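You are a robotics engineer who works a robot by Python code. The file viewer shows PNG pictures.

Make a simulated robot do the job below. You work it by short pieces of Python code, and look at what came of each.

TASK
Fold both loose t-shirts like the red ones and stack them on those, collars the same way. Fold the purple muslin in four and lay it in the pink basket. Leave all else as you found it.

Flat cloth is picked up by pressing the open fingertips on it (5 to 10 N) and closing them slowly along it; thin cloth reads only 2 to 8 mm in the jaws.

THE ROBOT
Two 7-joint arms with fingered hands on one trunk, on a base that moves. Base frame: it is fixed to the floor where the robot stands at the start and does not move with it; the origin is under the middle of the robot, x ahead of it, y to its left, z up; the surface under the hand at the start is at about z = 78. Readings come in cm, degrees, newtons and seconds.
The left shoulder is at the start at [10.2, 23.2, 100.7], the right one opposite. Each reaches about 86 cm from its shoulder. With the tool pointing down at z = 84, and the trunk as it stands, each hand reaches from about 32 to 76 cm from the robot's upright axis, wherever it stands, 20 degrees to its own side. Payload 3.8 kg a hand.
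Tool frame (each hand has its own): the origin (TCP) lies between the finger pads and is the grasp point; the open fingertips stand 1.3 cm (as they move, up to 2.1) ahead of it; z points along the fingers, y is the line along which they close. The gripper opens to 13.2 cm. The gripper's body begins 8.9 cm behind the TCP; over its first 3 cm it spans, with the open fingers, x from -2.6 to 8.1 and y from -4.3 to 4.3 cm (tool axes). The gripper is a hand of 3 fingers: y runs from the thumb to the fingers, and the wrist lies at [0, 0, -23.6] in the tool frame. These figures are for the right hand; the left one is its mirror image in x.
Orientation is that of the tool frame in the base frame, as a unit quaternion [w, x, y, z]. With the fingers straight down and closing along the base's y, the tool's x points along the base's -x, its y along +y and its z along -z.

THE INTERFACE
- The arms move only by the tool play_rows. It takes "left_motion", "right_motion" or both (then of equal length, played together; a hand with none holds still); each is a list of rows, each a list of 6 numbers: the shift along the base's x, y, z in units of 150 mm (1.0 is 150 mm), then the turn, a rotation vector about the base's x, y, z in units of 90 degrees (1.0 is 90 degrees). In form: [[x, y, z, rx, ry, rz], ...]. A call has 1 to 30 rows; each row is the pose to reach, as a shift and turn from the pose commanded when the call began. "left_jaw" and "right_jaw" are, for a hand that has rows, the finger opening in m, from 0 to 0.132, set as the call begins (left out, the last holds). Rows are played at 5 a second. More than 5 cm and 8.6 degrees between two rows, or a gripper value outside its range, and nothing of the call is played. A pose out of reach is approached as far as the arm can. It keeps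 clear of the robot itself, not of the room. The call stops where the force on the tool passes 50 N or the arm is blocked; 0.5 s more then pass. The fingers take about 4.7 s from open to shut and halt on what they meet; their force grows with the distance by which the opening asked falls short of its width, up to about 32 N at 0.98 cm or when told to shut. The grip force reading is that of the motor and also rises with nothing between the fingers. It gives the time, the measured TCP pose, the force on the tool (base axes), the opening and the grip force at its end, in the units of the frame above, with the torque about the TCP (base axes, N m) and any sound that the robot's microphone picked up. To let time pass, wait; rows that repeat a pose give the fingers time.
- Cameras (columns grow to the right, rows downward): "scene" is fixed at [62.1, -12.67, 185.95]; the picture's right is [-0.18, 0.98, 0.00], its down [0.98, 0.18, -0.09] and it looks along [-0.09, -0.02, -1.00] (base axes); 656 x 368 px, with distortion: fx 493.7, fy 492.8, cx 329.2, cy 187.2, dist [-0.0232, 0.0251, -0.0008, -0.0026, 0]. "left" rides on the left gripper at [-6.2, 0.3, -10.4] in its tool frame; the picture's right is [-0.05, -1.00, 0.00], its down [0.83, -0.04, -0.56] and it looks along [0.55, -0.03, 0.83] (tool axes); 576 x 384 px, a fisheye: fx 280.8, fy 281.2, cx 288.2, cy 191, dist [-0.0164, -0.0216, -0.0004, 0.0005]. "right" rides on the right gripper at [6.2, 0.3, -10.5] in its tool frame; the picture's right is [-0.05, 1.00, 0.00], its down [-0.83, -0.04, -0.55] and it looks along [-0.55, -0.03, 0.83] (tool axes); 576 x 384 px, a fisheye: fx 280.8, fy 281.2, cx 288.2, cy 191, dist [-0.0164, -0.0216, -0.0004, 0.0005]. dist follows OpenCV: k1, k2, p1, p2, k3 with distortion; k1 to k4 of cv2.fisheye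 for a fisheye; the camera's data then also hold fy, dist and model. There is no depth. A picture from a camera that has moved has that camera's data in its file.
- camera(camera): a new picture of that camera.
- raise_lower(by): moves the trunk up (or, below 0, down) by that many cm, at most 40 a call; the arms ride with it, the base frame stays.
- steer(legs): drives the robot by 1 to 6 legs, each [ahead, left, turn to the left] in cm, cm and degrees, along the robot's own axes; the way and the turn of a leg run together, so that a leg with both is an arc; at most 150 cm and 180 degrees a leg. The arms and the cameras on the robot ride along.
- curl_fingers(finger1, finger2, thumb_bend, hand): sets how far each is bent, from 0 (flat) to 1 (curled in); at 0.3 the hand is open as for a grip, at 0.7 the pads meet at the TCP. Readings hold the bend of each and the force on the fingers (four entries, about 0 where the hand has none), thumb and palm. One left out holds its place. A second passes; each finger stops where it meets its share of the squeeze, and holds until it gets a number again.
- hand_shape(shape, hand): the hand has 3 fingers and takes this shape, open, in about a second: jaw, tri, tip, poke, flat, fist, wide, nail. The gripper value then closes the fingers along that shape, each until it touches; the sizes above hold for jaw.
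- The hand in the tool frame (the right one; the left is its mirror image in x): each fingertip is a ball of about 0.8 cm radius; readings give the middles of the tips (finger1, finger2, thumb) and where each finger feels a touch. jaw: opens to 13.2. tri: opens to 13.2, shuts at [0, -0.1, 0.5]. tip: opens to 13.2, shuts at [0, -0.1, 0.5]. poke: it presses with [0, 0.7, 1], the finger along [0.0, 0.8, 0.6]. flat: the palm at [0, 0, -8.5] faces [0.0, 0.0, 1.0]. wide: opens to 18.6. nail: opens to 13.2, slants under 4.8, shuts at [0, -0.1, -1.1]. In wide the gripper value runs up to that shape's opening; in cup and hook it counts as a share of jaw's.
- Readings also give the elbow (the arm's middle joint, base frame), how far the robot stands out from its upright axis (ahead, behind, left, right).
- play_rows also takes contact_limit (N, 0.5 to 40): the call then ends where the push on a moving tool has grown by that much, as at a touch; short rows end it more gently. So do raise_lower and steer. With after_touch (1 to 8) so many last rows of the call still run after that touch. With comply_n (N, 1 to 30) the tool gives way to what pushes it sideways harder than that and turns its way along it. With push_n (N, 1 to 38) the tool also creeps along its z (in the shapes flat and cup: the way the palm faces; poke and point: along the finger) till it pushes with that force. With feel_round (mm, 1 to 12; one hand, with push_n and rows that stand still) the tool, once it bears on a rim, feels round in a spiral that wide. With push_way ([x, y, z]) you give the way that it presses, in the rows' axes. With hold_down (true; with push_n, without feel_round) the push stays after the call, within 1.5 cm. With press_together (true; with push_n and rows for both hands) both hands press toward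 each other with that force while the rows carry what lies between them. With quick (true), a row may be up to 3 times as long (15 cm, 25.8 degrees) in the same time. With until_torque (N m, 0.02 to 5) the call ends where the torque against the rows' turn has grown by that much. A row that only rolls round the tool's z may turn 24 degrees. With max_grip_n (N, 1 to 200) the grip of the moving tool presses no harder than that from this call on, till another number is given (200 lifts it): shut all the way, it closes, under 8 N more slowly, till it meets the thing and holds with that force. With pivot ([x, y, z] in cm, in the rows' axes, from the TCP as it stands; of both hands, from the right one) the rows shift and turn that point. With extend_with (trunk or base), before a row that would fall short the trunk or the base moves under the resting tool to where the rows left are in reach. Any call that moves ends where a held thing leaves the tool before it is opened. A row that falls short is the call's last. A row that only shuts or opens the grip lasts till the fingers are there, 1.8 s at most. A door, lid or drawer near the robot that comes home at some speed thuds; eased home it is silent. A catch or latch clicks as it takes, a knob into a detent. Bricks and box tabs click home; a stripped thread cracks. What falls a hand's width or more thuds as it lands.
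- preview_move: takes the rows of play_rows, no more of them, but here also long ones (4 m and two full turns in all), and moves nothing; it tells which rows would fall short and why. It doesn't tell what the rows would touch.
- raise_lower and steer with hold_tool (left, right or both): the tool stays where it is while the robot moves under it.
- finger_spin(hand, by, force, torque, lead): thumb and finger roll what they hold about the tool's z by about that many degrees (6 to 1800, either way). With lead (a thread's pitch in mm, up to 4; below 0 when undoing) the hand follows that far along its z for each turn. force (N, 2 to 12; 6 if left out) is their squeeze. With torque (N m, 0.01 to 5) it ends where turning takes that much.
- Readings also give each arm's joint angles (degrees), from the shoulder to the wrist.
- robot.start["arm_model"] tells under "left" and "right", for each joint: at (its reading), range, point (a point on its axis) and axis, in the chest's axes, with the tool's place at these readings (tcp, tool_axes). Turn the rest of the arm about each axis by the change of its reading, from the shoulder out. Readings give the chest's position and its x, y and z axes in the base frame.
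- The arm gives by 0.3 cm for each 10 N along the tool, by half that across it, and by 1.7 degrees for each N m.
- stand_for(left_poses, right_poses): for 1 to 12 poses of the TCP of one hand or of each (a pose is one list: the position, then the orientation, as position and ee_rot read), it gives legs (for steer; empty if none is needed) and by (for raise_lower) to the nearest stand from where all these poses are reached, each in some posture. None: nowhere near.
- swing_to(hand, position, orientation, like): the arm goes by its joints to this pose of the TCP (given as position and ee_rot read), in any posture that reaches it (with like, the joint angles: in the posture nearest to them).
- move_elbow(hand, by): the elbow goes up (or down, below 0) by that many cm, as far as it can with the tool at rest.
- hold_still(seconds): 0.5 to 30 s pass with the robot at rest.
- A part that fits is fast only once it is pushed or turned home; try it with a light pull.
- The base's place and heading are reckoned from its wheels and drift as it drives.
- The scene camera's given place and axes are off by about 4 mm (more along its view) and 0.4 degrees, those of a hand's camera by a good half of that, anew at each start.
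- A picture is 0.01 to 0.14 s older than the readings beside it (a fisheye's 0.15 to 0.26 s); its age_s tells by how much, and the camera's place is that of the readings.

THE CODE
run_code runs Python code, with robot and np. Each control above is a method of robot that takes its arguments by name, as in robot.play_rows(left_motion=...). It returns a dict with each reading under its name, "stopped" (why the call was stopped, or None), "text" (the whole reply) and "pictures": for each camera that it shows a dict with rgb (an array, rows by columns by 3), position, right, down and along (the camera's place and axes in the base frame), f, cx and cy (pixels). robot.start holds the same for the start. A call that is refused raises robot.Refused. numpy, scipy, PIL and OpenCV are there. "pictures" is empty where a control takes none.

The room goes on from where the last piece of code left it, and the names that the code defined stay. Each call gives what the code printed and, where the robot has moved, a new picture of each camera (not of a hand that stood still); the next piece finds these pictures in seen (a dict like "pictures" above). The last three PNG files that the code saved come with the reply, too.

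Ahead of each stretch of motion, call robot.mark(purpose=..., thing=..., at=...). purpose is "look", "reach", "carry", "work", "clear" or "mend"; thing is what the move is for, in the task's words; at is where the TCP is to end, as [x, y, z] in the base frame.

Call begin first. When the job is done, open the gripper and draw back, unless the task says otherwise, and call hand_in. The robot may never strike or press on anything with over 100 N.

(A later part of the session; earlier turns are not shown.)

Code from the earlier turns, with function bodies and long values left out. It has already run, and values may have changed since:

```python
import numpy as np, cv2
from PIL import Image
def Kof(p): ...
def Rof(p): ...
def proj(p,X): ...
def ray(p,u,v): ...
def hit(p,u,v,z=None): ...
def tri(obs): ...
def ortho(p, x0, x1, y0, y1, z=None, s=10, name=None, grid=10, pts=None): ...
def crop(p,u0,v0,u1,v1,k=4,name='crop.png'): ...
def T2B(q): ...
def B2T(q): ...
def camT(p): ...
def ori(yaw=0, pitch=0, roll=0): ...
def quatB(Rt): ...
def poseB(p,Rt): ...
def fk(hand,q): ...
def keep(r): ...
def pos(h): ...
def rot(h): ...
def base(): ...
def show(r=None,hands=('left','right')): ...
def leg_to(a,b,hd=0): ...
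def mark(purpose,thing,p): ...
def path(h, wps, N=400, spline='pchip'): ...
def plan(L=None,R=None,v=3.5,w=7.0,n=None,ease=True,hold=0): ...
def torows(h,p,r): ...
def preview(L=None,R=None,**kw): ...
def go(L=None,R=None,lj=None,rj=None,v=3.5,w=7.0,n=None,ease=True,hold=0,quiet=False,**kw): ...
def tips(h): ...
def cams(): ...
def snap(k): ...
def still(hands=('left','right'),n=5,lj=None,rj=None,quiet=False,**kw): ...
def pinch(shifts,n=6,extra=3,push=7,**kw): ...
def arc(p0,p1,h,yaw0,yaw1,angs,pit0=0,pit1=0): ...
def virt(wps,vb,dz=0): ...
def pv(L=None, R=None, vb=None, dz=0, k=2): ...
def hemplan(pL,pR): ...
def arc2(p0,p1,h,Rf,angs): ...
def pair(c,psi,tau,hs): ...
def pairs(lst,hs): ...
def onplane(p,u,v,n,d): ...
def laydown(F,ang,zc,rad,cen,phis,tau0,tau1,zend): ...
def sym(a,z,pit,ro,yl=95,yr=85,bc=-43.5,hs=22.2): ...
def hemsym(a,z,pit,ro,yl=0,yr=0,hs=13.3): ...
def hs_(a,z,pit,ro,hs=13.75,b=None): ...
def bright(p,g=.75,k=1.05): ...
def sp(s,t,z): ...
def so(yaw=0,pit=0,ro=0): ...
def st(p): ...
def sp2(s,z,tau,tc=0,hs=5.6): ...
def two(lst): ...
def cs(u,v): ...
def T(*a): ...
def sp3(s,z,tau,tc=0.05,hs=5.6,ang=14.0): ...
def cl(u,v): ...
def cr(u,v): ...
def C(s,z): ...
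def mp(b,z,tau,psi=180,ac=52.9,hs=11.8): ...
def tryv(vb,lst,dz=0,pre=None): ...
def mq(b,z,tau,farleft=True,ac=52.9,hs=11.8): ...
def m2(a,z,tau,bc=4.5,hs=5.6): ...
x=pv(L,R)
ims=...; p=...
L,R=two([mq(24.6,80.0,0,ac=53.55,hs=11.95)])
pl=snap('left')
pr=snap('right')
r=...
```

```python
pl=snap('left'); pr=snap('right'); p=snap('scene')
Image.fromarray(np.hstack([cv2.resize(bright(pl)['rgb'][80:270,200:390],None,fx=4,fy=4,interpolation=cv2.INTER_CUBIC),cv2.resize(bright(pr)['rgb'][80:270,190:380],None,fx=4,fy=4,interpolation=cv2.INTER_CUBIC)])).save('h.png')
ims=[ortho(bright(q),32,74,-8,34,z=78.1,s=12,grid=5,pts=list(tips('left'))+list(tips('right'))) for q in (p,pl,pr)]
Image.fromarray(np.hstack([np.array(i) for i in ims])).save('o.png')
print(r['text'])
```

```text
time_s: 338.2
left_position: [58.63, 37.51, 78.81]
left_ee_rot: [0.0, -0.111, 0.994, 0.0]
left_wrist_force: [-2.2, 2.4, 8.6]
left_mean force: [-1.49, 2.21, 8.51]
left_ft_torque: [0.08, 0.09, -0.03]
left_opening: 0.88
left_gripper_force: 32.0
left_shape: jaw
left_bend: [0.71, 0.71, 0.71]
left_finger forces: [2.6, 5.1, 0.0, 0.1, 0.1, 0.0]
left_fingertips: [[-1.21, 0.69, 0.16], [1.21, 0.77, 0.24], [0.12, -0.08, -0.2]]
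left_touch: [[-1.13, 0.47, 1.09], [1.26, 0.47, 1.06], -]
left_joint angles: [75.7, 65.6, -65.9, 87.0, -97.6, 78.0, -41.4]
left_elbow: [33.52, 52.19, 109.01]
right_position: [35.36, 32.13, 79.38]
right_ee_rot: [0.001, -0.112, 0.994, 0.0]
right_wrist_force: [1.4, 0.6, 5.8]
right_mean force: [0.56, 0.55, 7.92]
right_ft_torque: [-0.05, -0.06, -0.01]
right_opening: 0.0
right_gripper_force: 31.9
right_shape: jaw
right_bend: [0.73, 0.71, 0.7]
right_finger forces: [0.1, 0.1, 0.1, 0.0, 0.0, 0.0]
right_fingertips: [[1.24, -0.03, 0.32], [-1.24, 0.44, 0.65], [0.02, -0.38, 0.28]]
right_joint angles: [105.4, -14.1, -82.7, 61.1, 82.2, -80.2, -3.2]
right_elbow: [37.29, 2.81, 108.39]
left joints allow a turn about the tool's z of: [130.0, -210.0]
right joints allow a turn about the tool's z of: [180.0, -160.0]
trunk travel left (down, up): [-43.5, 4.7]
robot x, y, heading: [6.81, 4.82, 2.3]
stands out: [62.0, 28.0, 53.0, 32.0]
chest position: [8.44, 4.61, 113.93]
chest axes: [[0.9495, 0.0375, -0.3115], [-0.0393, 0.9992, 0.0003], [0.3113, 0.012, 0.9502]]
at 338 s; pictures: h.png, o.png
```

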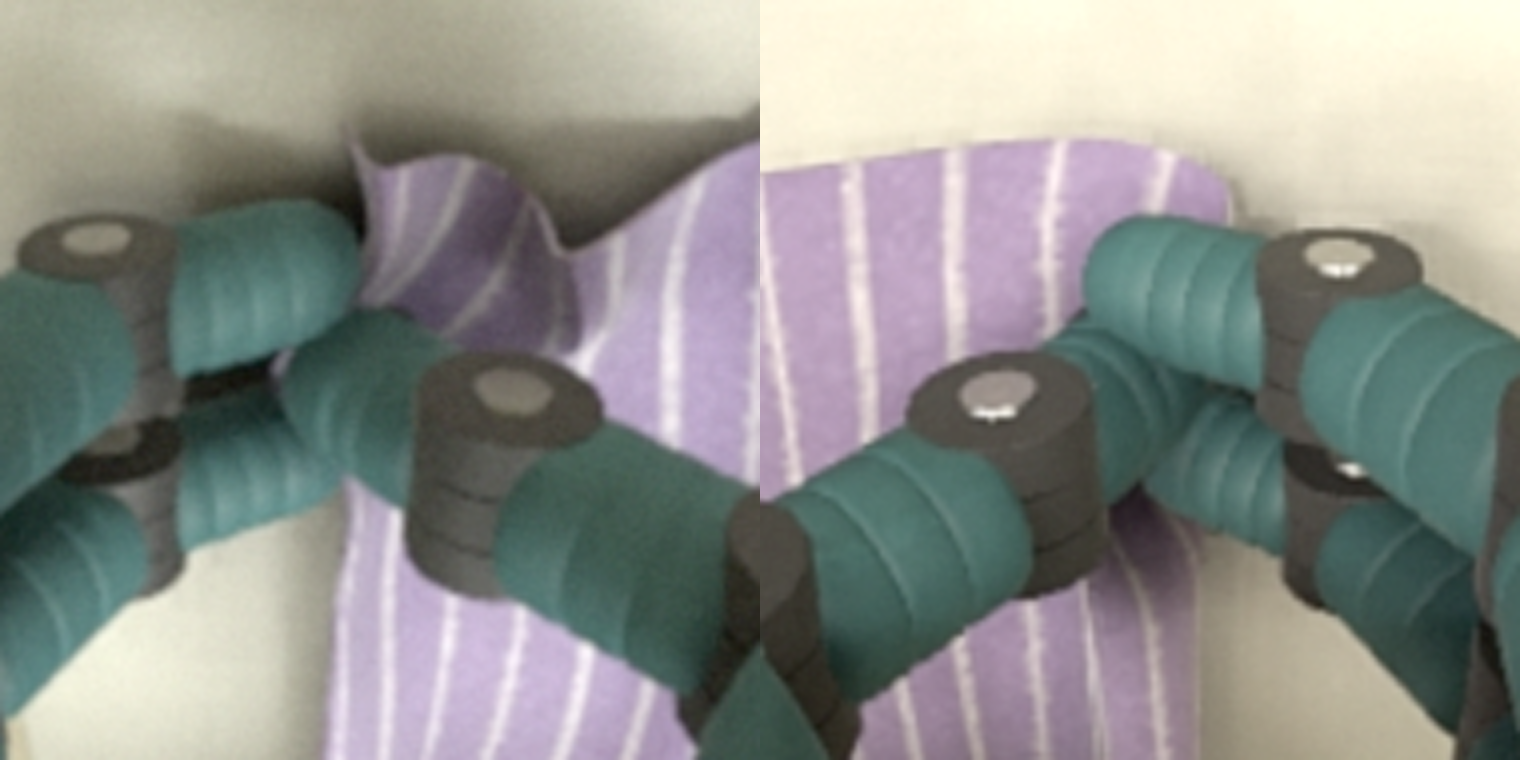

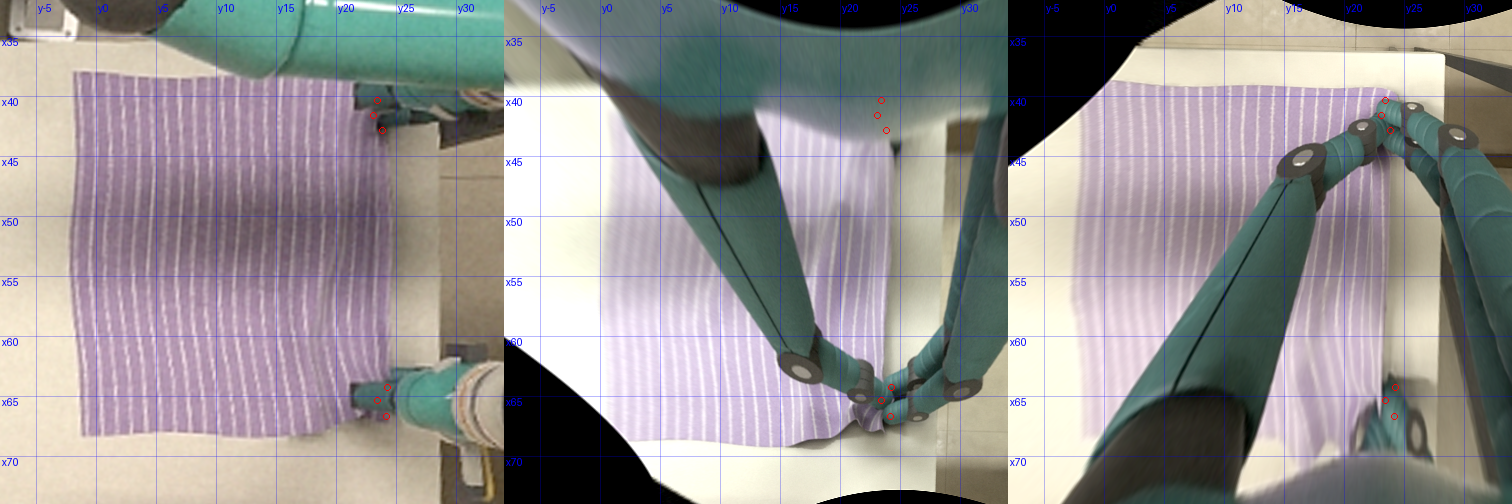

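```python
mark('work','purple muslin',[65.5,1,81.3])
L,R=two([mq(23.3,81.0,1,ac=53.55,hs=11.95),mq(22.5,83.0,5,ac=53.55,hs=11.95)]); r=go(L=L,R=R,n=4)
pl=snap('left'); pr=snap('right'); p=snap('scene')
Image.fromarray(np.hstack([cv2.resize(bright(pl)['rgb'][80:270,200:390],None,fx=4,fy=4,interpolation=cv2.INTER_CUBIC),cv2.resize(bright(pr)['rgb'][80:270,190:380],None,fx=4,fy=4,interpolation=cv2.INTER_CUBIC)])).save('h.png')
print(r['left_fingertips'],r['right_fingertips'])
```

```text
t 339.9 stopped: None base [  7.7   3.2 -10.5] chest [  8.5   4.6 113.9]
  left [65.44 22.41 82.66] z-axis [-0.    0.09 -1.  ] y-axis [0.   1.   0.09] F [-0.5 -0.1 -0.5] open 0.53 grip 31.6 q [81.2, 64.5, -66.6, 89.1, -98.5, 85.8, -36.9] elb [ 45.  42. 111.]
  right [41.61 22.43 82.85] z-axis [-0.    0.09 -1.  ] y-axis [-0.    1.    0.09] F [ 0.7 -0.1 -0.2] open 0.0 grip 32.5 q [105.6, -6.3, -79.1, 73.3, 81.6, -79.5, 0.8] elb [ 39.  -9. 110.]
[[-1.2, 0.63, 0.29], [1.27, 0.65, 0.27], [-0.04, -0.25, -0.09]] [[1.21, -0.41, 0.08], [-1.17, 0.35, 0.64], [0.04, 0.17, -0.05]]
at 340 s; pictures: scene, right, left, h.png
```

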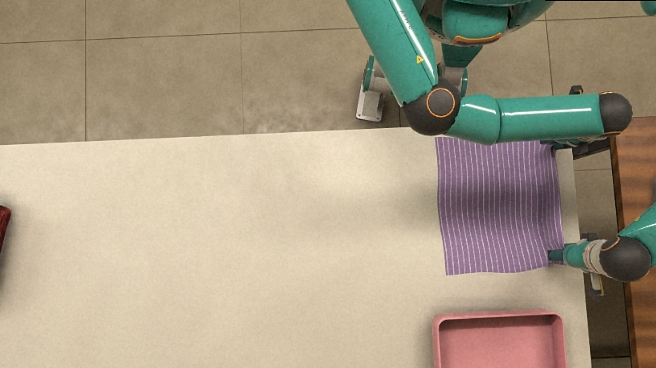

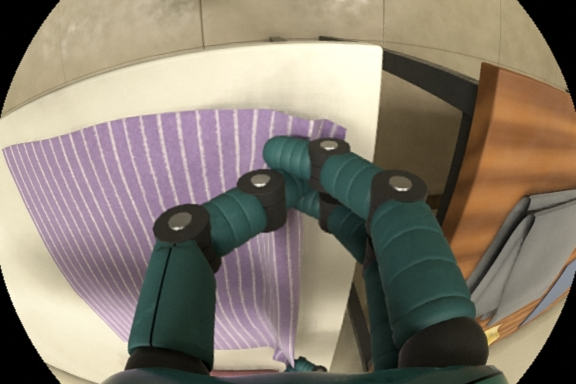

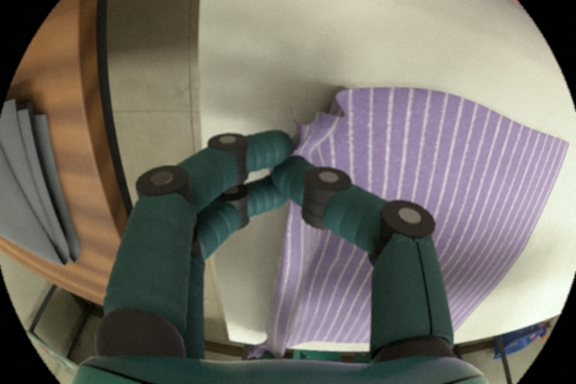

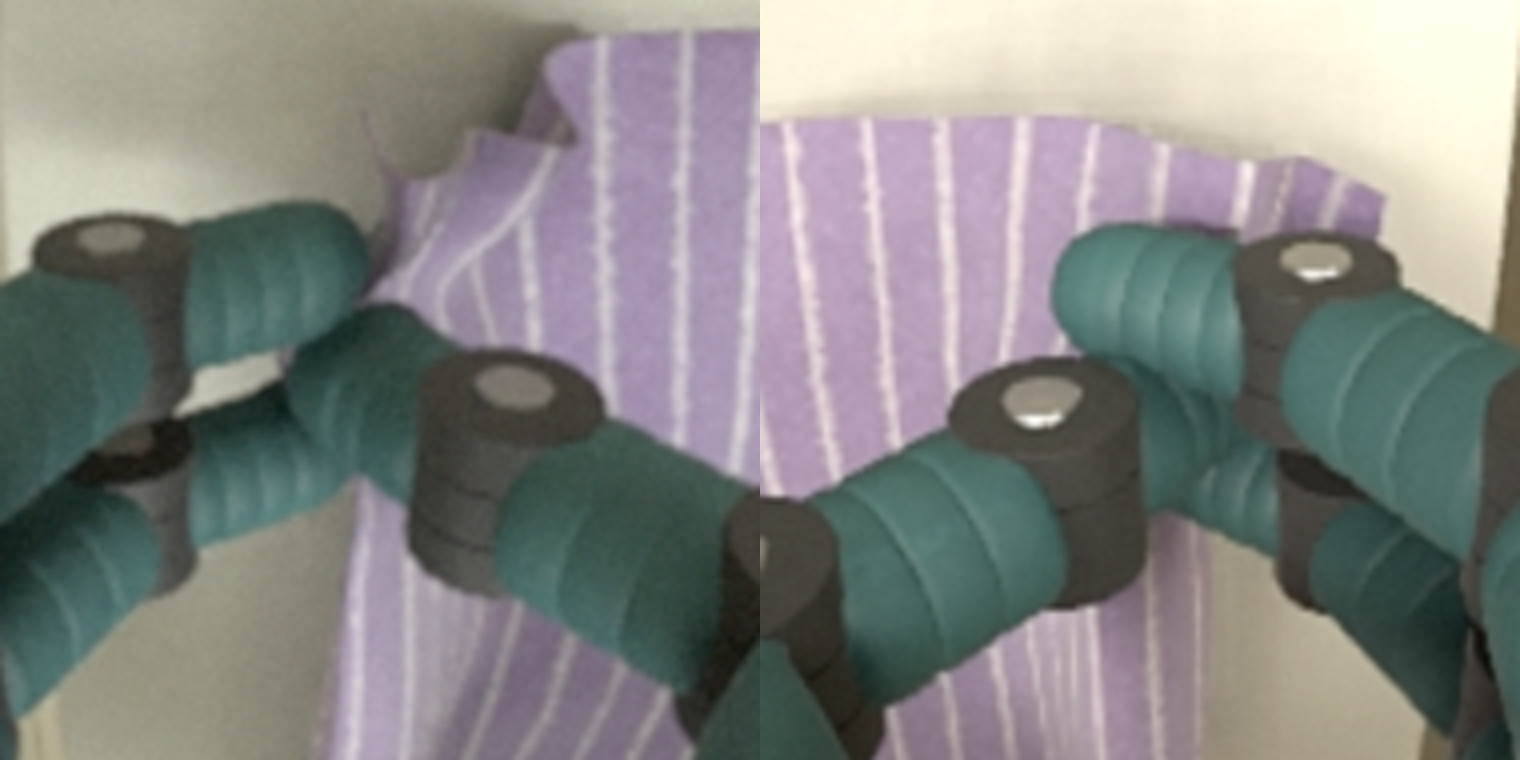

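```python
a1=cv2.resize(bright(pl)['rgb'][270:384,210:370],None,fx=4.7,fy=4.7,interpolation=cv2.INTER_CUBIC)
a2=cv2.resize(bright(pr)['rgb'][270:384,200:360],None,fx=4.7,fy=4.7,interpolation=cv2.INTER_CUBIC)
Image.fromarray(np.hstack([a1,a2])).save('h.png')
print(proj(pl,tips('right')),proj(pr,tips('left')))
x=bright(p)['rgb'][110:290,420:620]; Image.fromarray(cv2.resize(x,None,fx=5,fy=5,interpolation=cv2.INTER_CUBIC)).save('c.png')
ims=[ortho(bright(q),32,74,-8,34,z=78.1,s=12,grid=5) for q in (p,pl,pr)]
Image.fromarray(np.hstack([np.array(i) for i in ims])).save('o.png')
```

```text
[[280.65372066 375.55062517]
 [273.9471102  364.15664145]
 [275.45557643 373.3483636 ]] [[304.99979521 370.25282439]
 [305.2231963  363.23797794]
 [296.89174861 370.34894491]]
at 340 s; pictures: h.png, c.png, o.png
```

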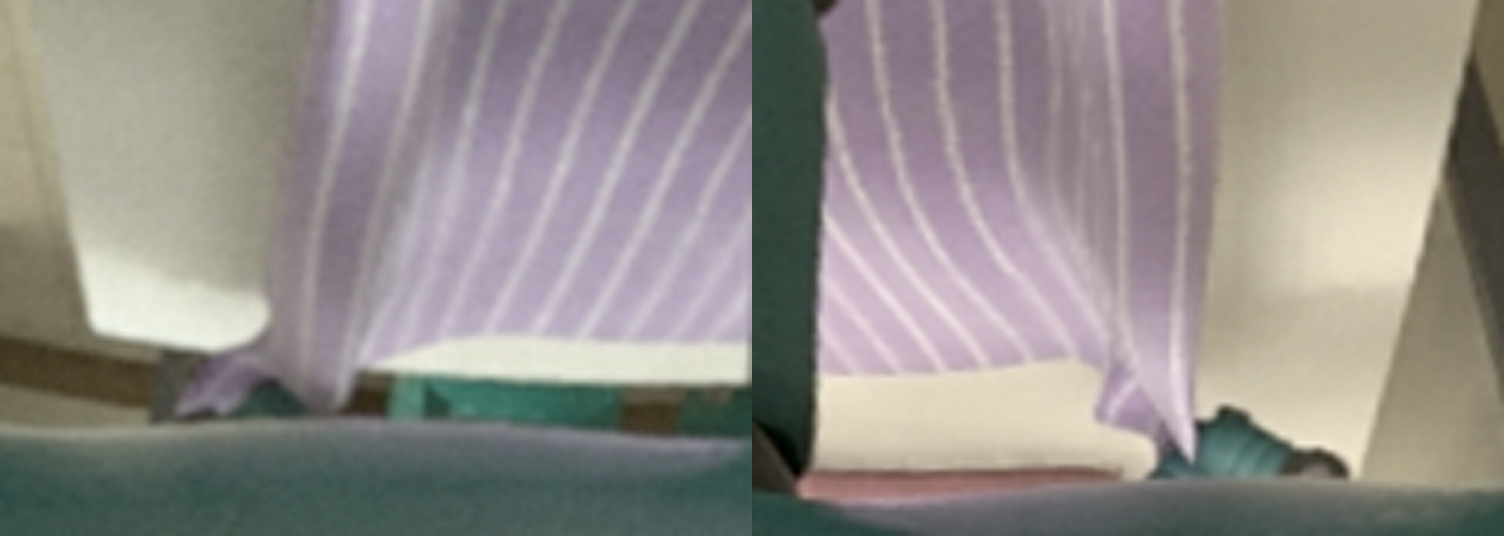

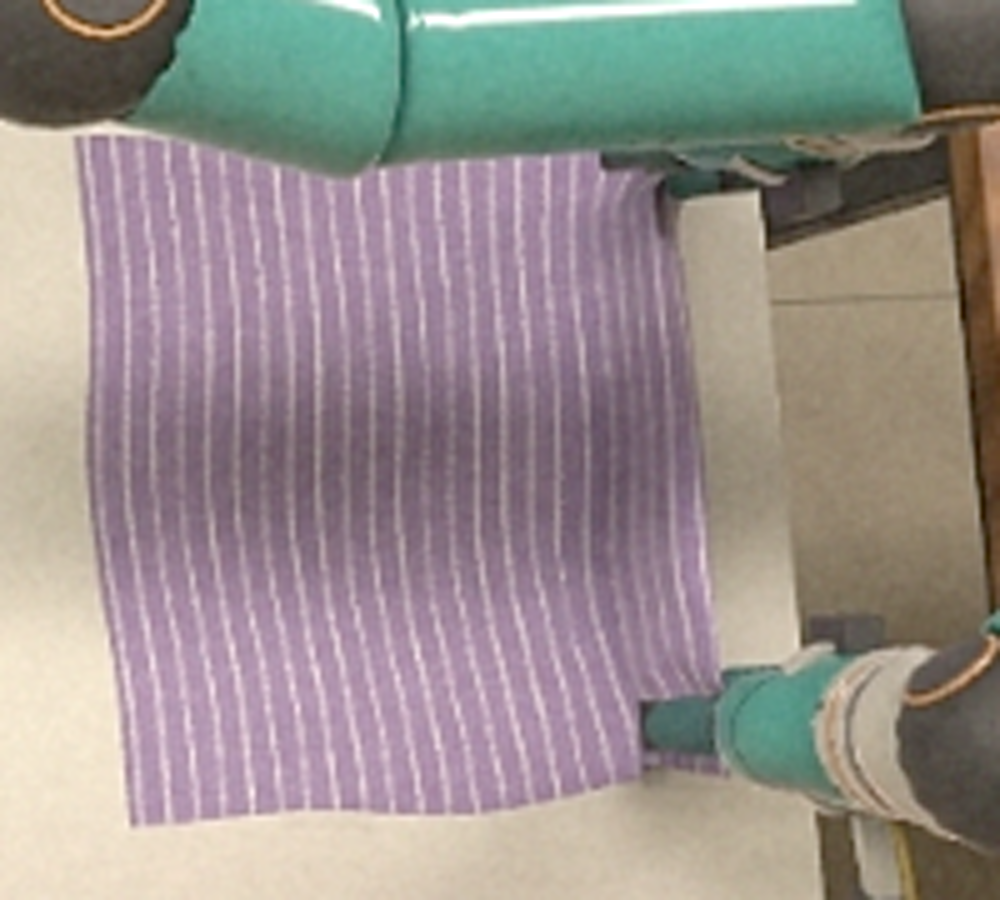

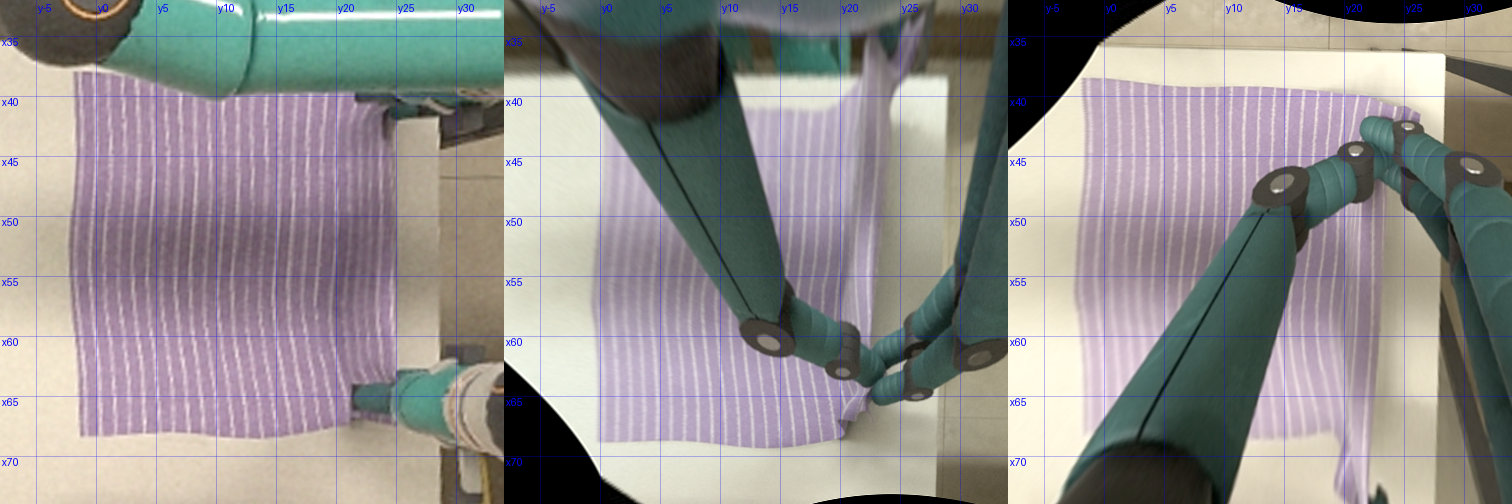

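```python
def mw(bl,br,z,tau,al=65.45,ar=41.65):
    Rm=pair([0,0,0],0,tau,1)[0][1]
    return (np.array([al,bl,z]),Rm),(np.array([ar,br,z]),Rm)
L,R=two([mw(20.3,20.6,86,12),mw(15,15.8,88,20),mw(9,10.2,88,25),mw(4.2,5.8,86.2,30),mw(1.6,3.4,83.8,33)])
x=pv(L,R)
if 'fall short' not in x['text']:
    r=go(L=L,R=R,v=2.2,w=5)
    pl=snap('left'); pr=snap('right'); p=snap('scene')
    ims=[ortho(bright(q),32,74,-12,24,z=78.1,s=14,grid=5,pts=list(tips('left'))+list(tips('right'))) for q in (p,pl,pr)]
    Image.fromarray(np.hstack([np.array(i) for i in ims])).save('o.png')
```

```text
None | every row is in reach
t 343.2 stopped: None base [  7.7   3.2 -10.5] chest [  8.6   4.6 113.9]
  left [65.45  1.61 83.81] z-axis [ 0.    0.54 -0.84] y-axis [-0.    0.84  0.54] F [-0.3  0.4 -0.3] open 0.49 grip 32.1 q [104.6, 12.0, -91.2, 37.7, -97.4, 102.8, -32.4] elb [ 47.  11. 111.]
  right [41.61  3.4  83.76] z-axis [ 0.    0.54 -0.84] y-axis [-0.    0.84  0.54] F [ 0.2 -0.3  0.2] open 0.0 grip 31.7 q [80.9, 42.8, -71.8, 120.3, 75.2, -57.6, -8.6] elb [ 35. -39. 104.]
at 343 s; pictures: scene, right, left, o.png
```

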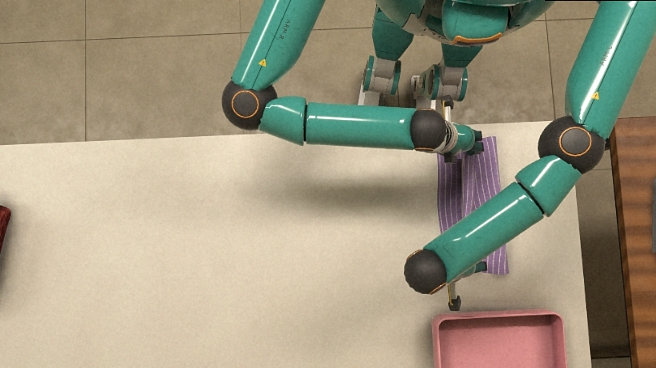

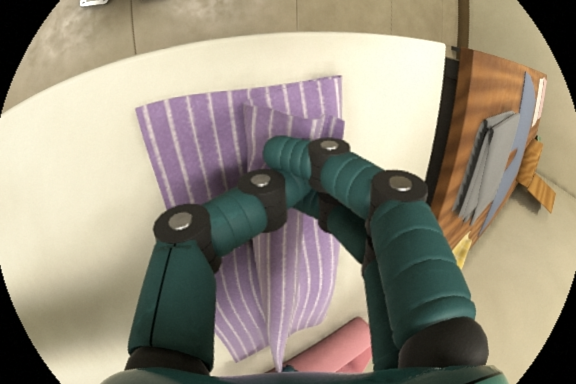

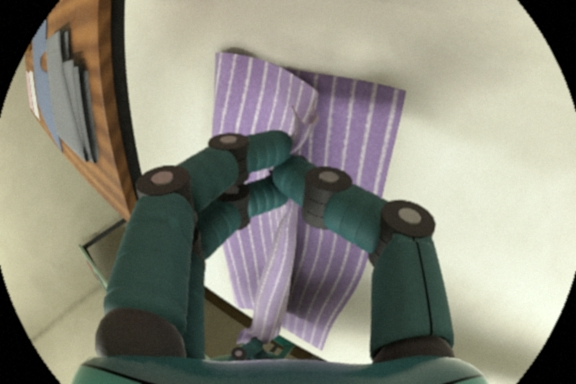

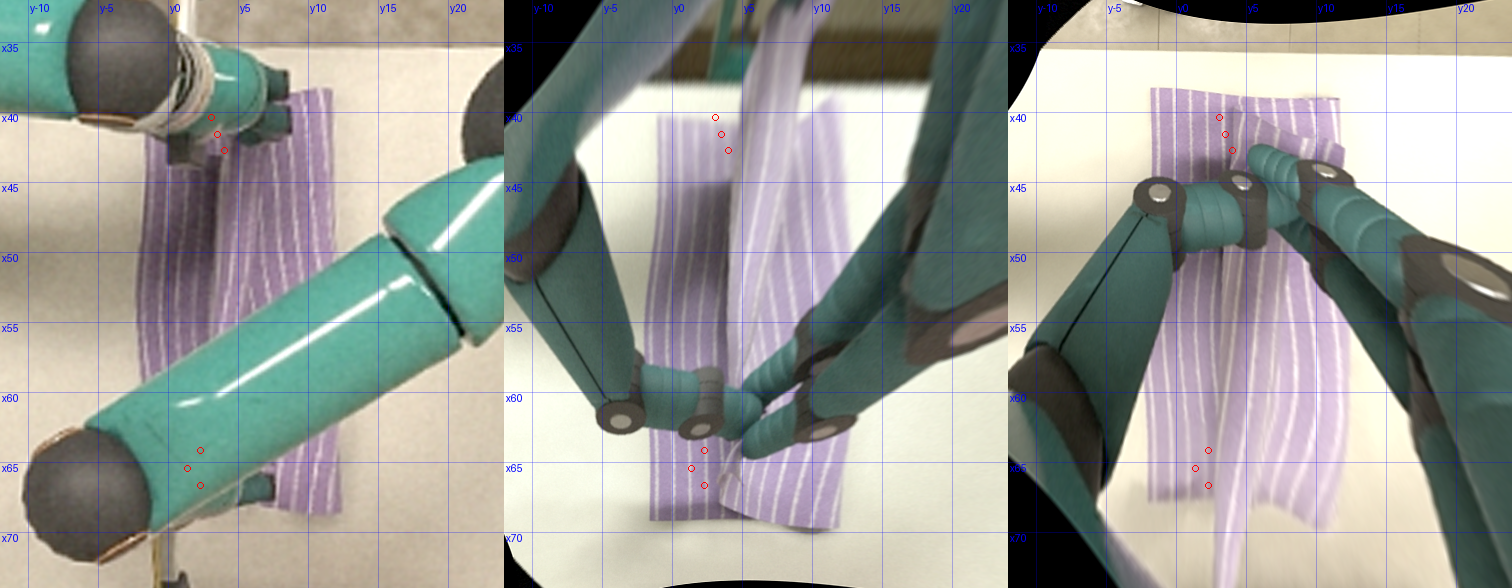

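```python
a1=cv2.resize(bright(pl)['rgb'][40:384,200:420],None,fx=3.4,fy=3.4,interpolation=cv2.INTER_CUBIC)
a2=cv2.resize(bright(pr)['rgb'][40:384,130:360],None,fx=3.4,fy=3.4,interpolation=cv2.INTER_CUBIC)
Image.fromarray(np.hstack([a1,a2])).save('h.png')
x=bright(p)['rgb'][125:285,425:525]; Image.fromarray(cv2.resize(x,None,fx=7,fy=7,interpolation=cv2.INTER_CUBIC)).save('c.png')
print(tips('left'),tips('right'))
```

```text
[[66.64834283  2.29657685 83.91063319]
 [64.17828218  2.2946397  83.93291832]
 [65.44191955  1.36493656 83.63047387]] [[40.40500317  3.10373171 83.46912067]
 [42.78564405  4.04450116 83.41342656]
 [41.57481519  3.51974321 83.89417864]]
at 343 s; pictures: h.png, c.png
```

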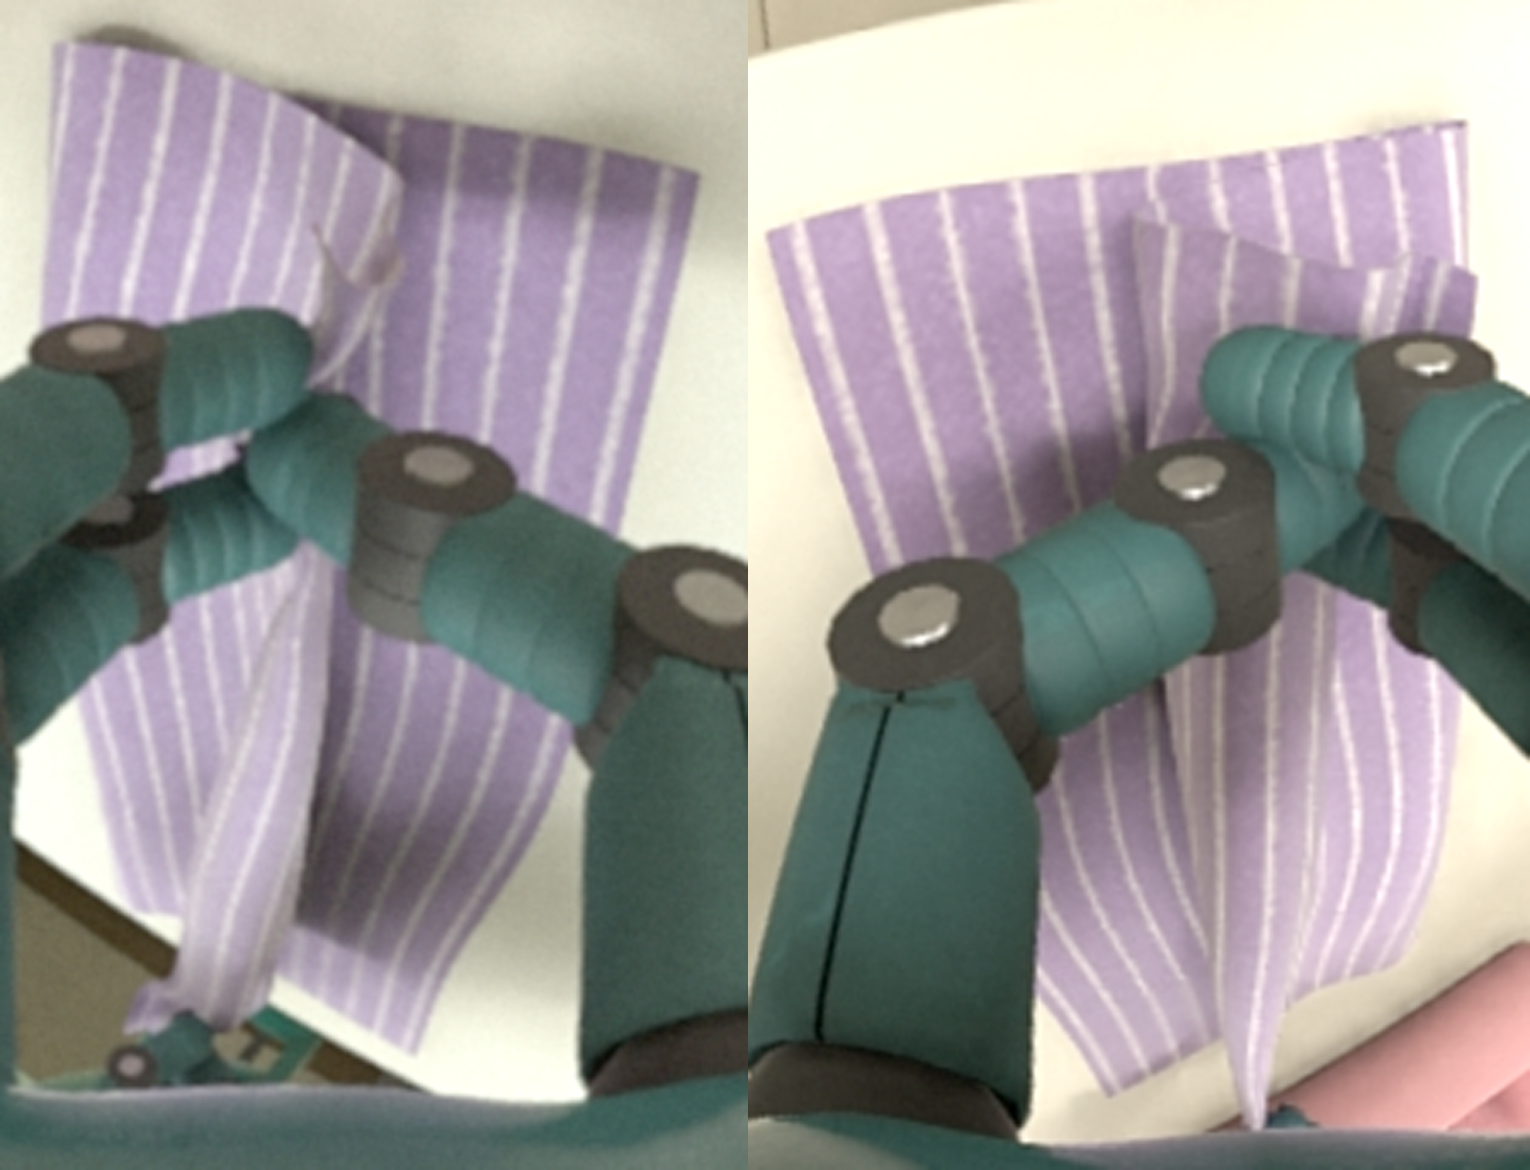

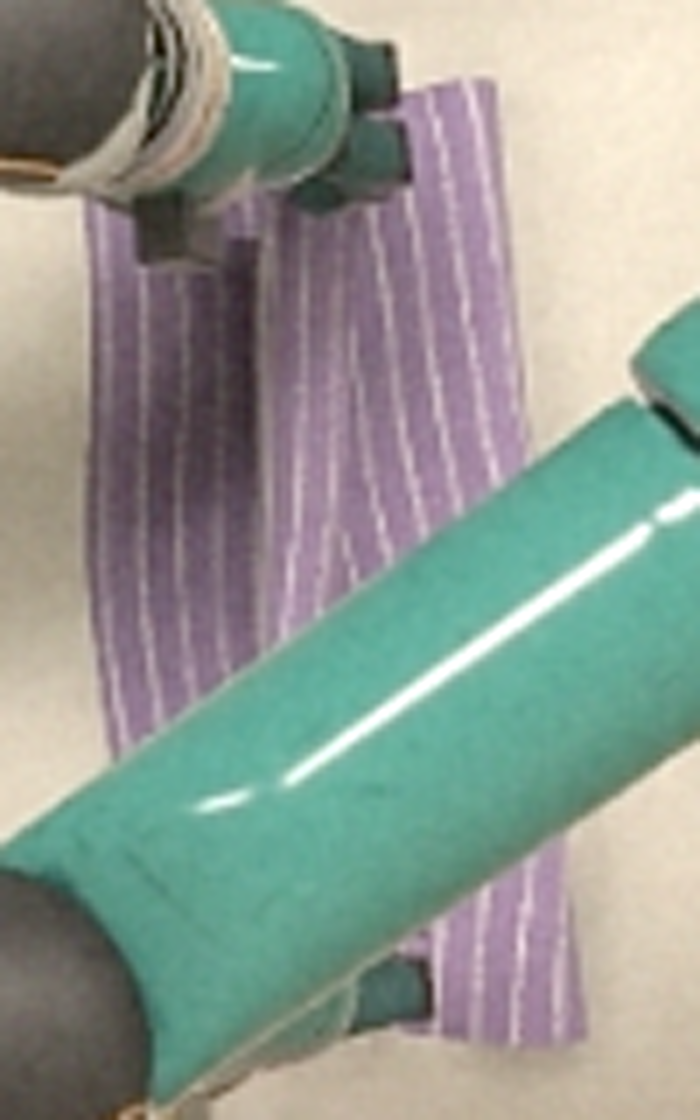

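```python
mark('mend','purple muslin',[65.45,23.2,80.3])
L,R=two([mw(8,9,86.8,24),mw(15,15.5,86.8,14),mw(20.5,20.6,83.8,5),mw(23.2,23.2,80.3,0)])
x=pv(L,R)
if 'fall short' not in x['text']:
    r=go(L=L,R=R,v=2.6,w=5,quiet=True)
    L,R=two([mw(23.6,23.6,80.4,0)]); r=go(L=L,R=R,lj=4.0,rj=4.0,n=5,quiet=True)
    L,R=two([mw(23.2,23.2,83.5,0),mw(18,18,85.5,0),mw(13.4,13.4,83.5,0)]); r=go(L=L,R=R,v=2.5)
    pl=snap('left'); pr=snap('right'); p=snap('scene')
    ims=[ortho(bright(q),32,74,-6,32,z=78.1,s=13.4,grid=5,pts=list(tips('left'))+list(tips('right'))) for q in (p,pl,pr)]
    Image.fromarray(np.hstack([np.array(i) for i in ims])).save('o.png')
```

```text
None | every row is in reach
t 349.4 stopped: None base [  7.7   3.2 -10.5] chest [  8.5   4.6 114. ]
  left [65.44 13.38 83.46] z-axis [-0.   -0.01 -1.  ] y-axis [ 0.    1.   -0.01] F [ 0.1 -0.  -0.1] open 3.95 grip 0.1 q [92.2, 57.3, -78.3, 85.9, -90.5, 78.4, -31.0] elb [ 48.  37. 113.]
  right [41.6  13.34 83.52] z-axis [-0.  0. -1.] y-axis [0. 1. 0.] F [-0.4 -0.  -0.1] open 4.06 grip 0.0 q [103.5, 6.8, -80.0, 90.4, 82.0, -84.7, 4.9] elb [ 41. -16. 110.]
at 349 s; pictures: scene, right, left, o.png
```

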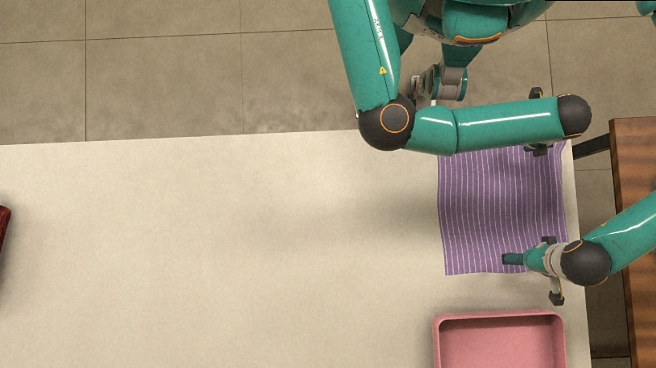

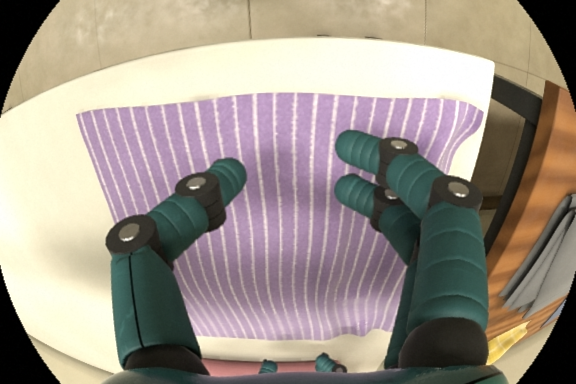

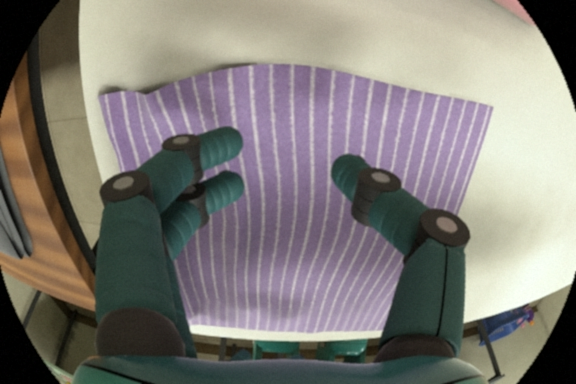

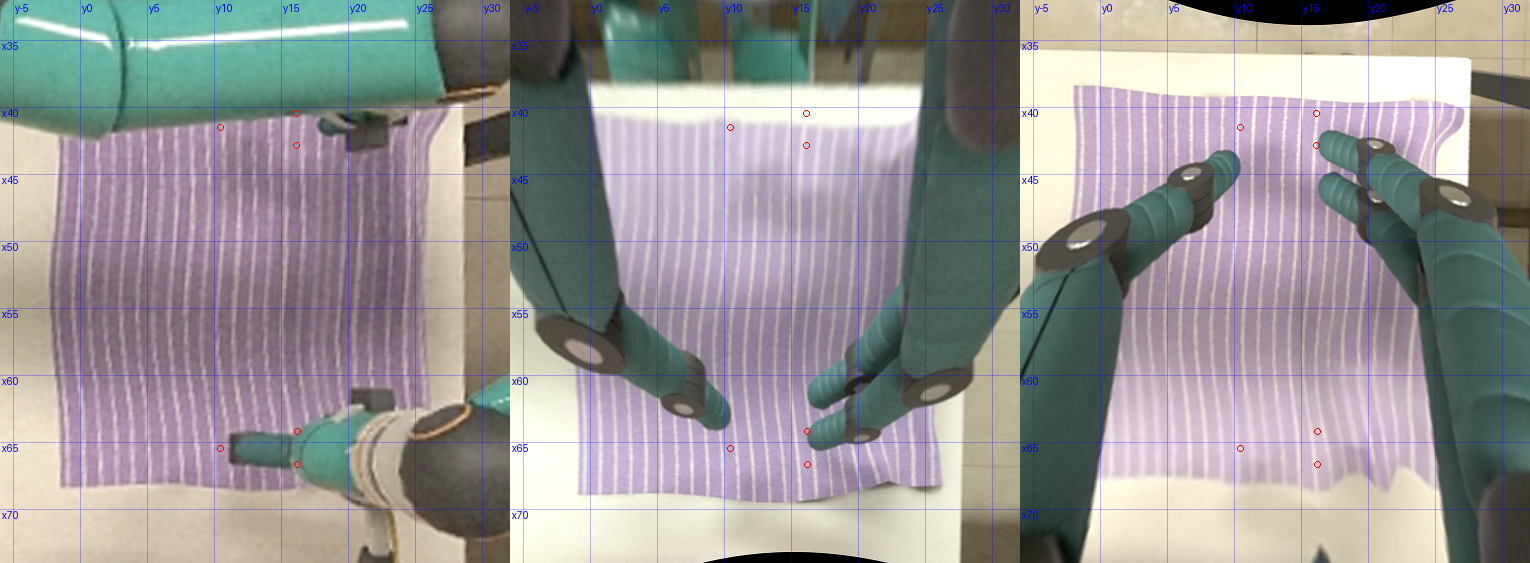

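```python
from scipy.signal import find_peaks
def prof(q,a,b0,b1,z=78.1,wid=0.5):
    im=np.array(ortho(q,a-wid,a+wid,b0,b1,z=z,s=20,grid=0)).astype(float)
    g=im[...,1].mean(0); from scipy.ndimage import gaussian_filter1d as gf
    pk,_=find_peaks(gf(g,1.5)-gf(g,15),prominence=5,distance=12); return np.round(b0+pk/20,2)
p0=camT(robot.start['pictures']['scene'])
for a in (44,60,66): x=prof(p0,a,-4,28); print('start',a,len(x),x)
x=prof(pr,40.6,-3,27); print('right cam',len(x),x)
x=prof(pl,67.2,-3,27); print('left cam',len(x),x)
i1=np.array(ortho(bright(pr),37,48,-4,29,z=78.1,s=42,grid=5,pts=tips('right')));i2=np.array(ortho(bright(pl),61,71,-4,29,z=78.1,s=42,grid=5,pts=tips('left')))
Image.fromarray(np.vstack([i1,i2])).save('o.png')
print(pl['position'],pr['position'],tips('left'),tips('right'))
```

```text
start 44 25 [-3.4  -2.6  -1.45 -0.2   0.95  2.1   3.35  4.45  5.65  6.85  8.05  9.2
 10.35 11.65 12.75 13.9  15.1  16.45 18.65 20.9  22.5  23.4  24.55 25.8
 26.7 ]
start 60 27 [-3.65 -2.9  -1.65 -0.5   0.65  1.85  3.05  4.15  5.35  6.55  7.7   8.85
 10.05 11.25 12.45 13.6  14.85 16.05 17.25 18.45 19.6  20.85 22.   23.2
 24.45 25.6  26.55]
start 66 27 [-3.35 -2.6  -1.35 -0.05  1.05  2.3   3.55  4.75  5.9   7.2   8.35  9.55
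 10.75 11.95 13.15 14.35 15.55 16.75 17.95 19.15 20.4  21.55 22.75 23.95
 25.1  26.3  27.25]
right cam 26 [-2.15 -1.45 -0.25  0.95  2.1   3.25  4.4   5.6   6.75  7.9   9.1  10.25
 11.45 12.6  13.75 14.95 16.15 17.3  18.5  19.65 20.85 22.   23.3  24.65
 25.4  26.35]
left cam 25 [-1.15 -0.45  0.7   1.85  3.    4.1   5.25  6.4   7.55  8.7   9.85 11.
 12.1  13.25 14.4  15.55 16.7  17.85 18.8  19.9  21.25 22.3  22.9  24.05
 25.5 ]
[71.67002085 13.73801703 93.84      ] [35.44291958 13.68115317 93.99      ] [[66.6429213  16.17637659 82.90898651]
 [64.2033118  16.16543081 83.01040479]
 [65.43357251 10.43144398 83.08625716]] [[40.43874428 16.14050995 83.01825186]
 [42.84860331 16.10211487 83.00392538]
 [41.47901634 10.44663492 83.10381585]]
at 349 s; pictures: o.png
```

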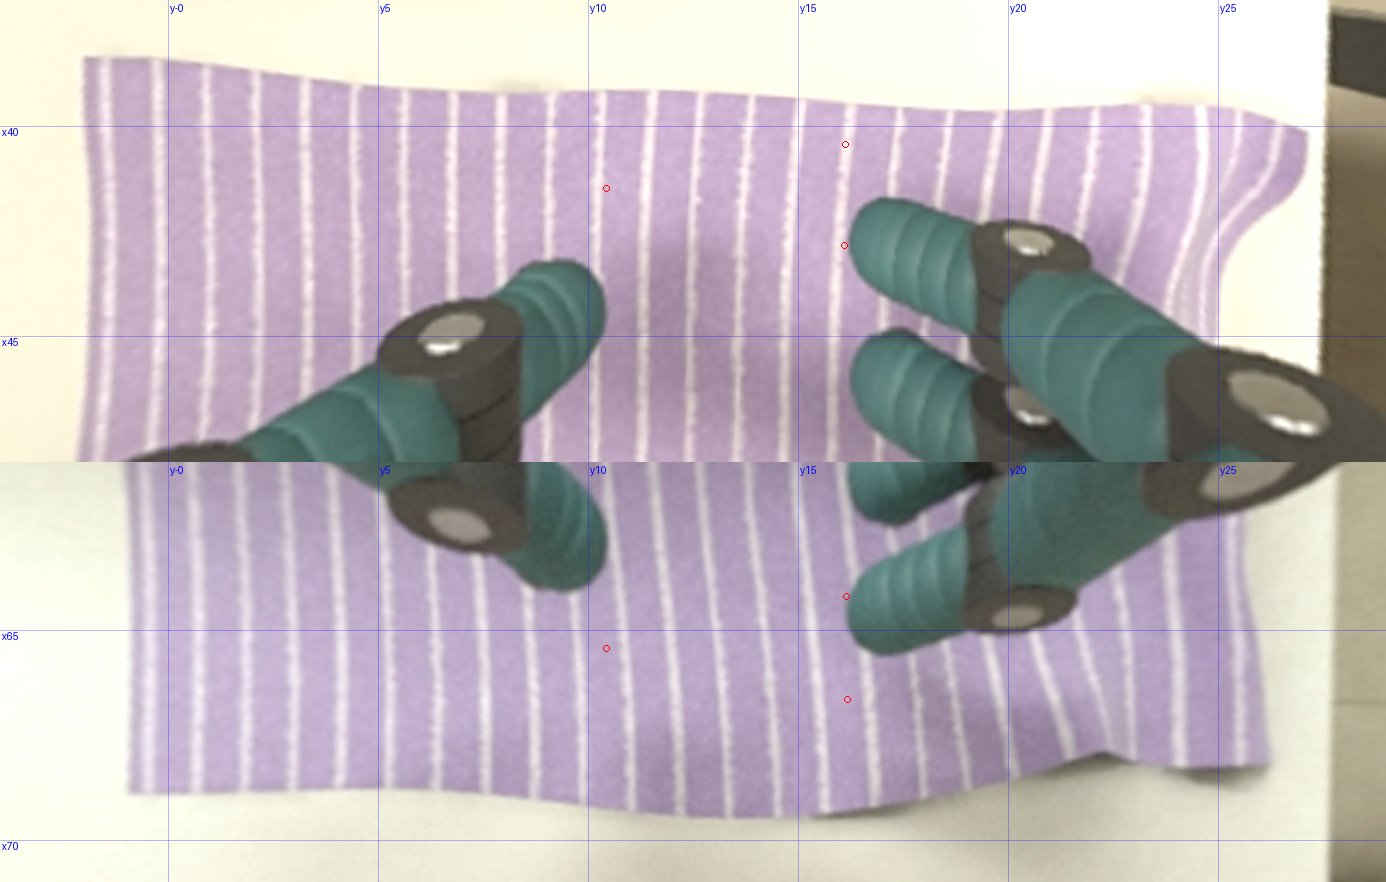

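```python
mark('reach','purple muslin',[65.4,13.35,79.2])
L,R=two([mw(13.35,12.72,80.0,0,al=65.4,ar=43.0)]); r=go(L=L,R=R,n=4,quiet=True)
r=still(n=6,push_n=6)
print(tips('left'),tips('right'))
pl0=snap('left'); pr0=snap('right')
if max(pos('left')[2],pos('right')[2])<79.8:
    r=pinch({'left':[0,0,0],'right':[0,0,0]},n=7,extra=3,push=6,max_grip_n=14)
pl=snap('left'); pr=snap('right')
def cz(pl,pr): return np.hstack([cv2.resize(bright(pl)['rgb'][60:290,170:420],None,fx=3,fy=3,interpolation=cv2.INTER_CUBIC),cv2.resize(bright(pr)['rgb'][60:290,160:410],None,fx=3,fy=3,interpolation=cv2.INTER_CUBIC)])
Image.fromarray(np.vstack([cz(pl0,pr0),cz(pl,pr)])).save('h.png')
```

```text
t 352.1 stopped: None base [  7.7   3.2 -10.5] chest [  8.4   4.6 113.9]
  left [65.38 13.32 79.1 ] z-axis [-0.    0.01 -1.  ] y-axis [-0.01  1.    0.01] F [-0.9  1.2  8.3] open 4.03 grip 0.0 q [88.9, 54.5, -79.8, 83.1, -93.7, 75.0, -30.6] elb [ 48.  36. 111.]
  right [43.03 12.82 79.32] z-axis [ 0.  0. -1.] y-axis [-0.  1.  0.] F [ 0.7 -0.6  7.8] open 4.09 grip 0.0 q [100.7, 6.1, -84.2, 86.1, 79.6, -80.4, 1.0] elb [ 41. -17. 108.]
[[66.56171731 16.13536217 78.58579311]
 [64.1220274  16.09852603 78.67883196]
 [65.41025105 10.37679434 78.69172716]] [[41.83978864 15.51072038 78.88015986]
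 [44.25941801 15.60232232 78.81158306]
 [42.93588225  9.93567385 78.89846307]]
t 356.8 stopped: None base [  7.7   3.2 -10.5] chest [  8.5   4.6 113.9]
  left [65.41 13.29 79.15] z-axis [-0.  0. -1.] y-axis [-0.  1.  0.] F [-0.6  1.4  6.9] open 0.0 grip 14.2 q [88.9, 54.5, -79.7, 83.2, -93.6, 74.9, -30.7] elb [ 48.  36. 111.]
  right [43.06 12.79 79.49] z-axis [ 0.  0. -1.] y-axis [-0.  1.  0.] F [ 0.2 -0.8  5.7] open 0.0 grip 14.1 q [100.8, 6.2, -84.0, 86.2, 79.7, -80.7, 1.0] elb [ 41. -17. 108.]
left [[-1.2, 0.76, 0.56], [1.25, 0.85, 0.48], [0.02, -0.67, 0.4]] [0.0, 0.1, 0.0, 0.1, 0.0, 0.0]
right [[1.24, 0.57, 0.56], [-1.23, 0.65, 0.62], [-0.01, -1.06, 0.62]] [0.0, 0.0, 0.0, 0.1, 2.9, 0.0]
at 357 s; pictures: scene, right, left, h.png
```

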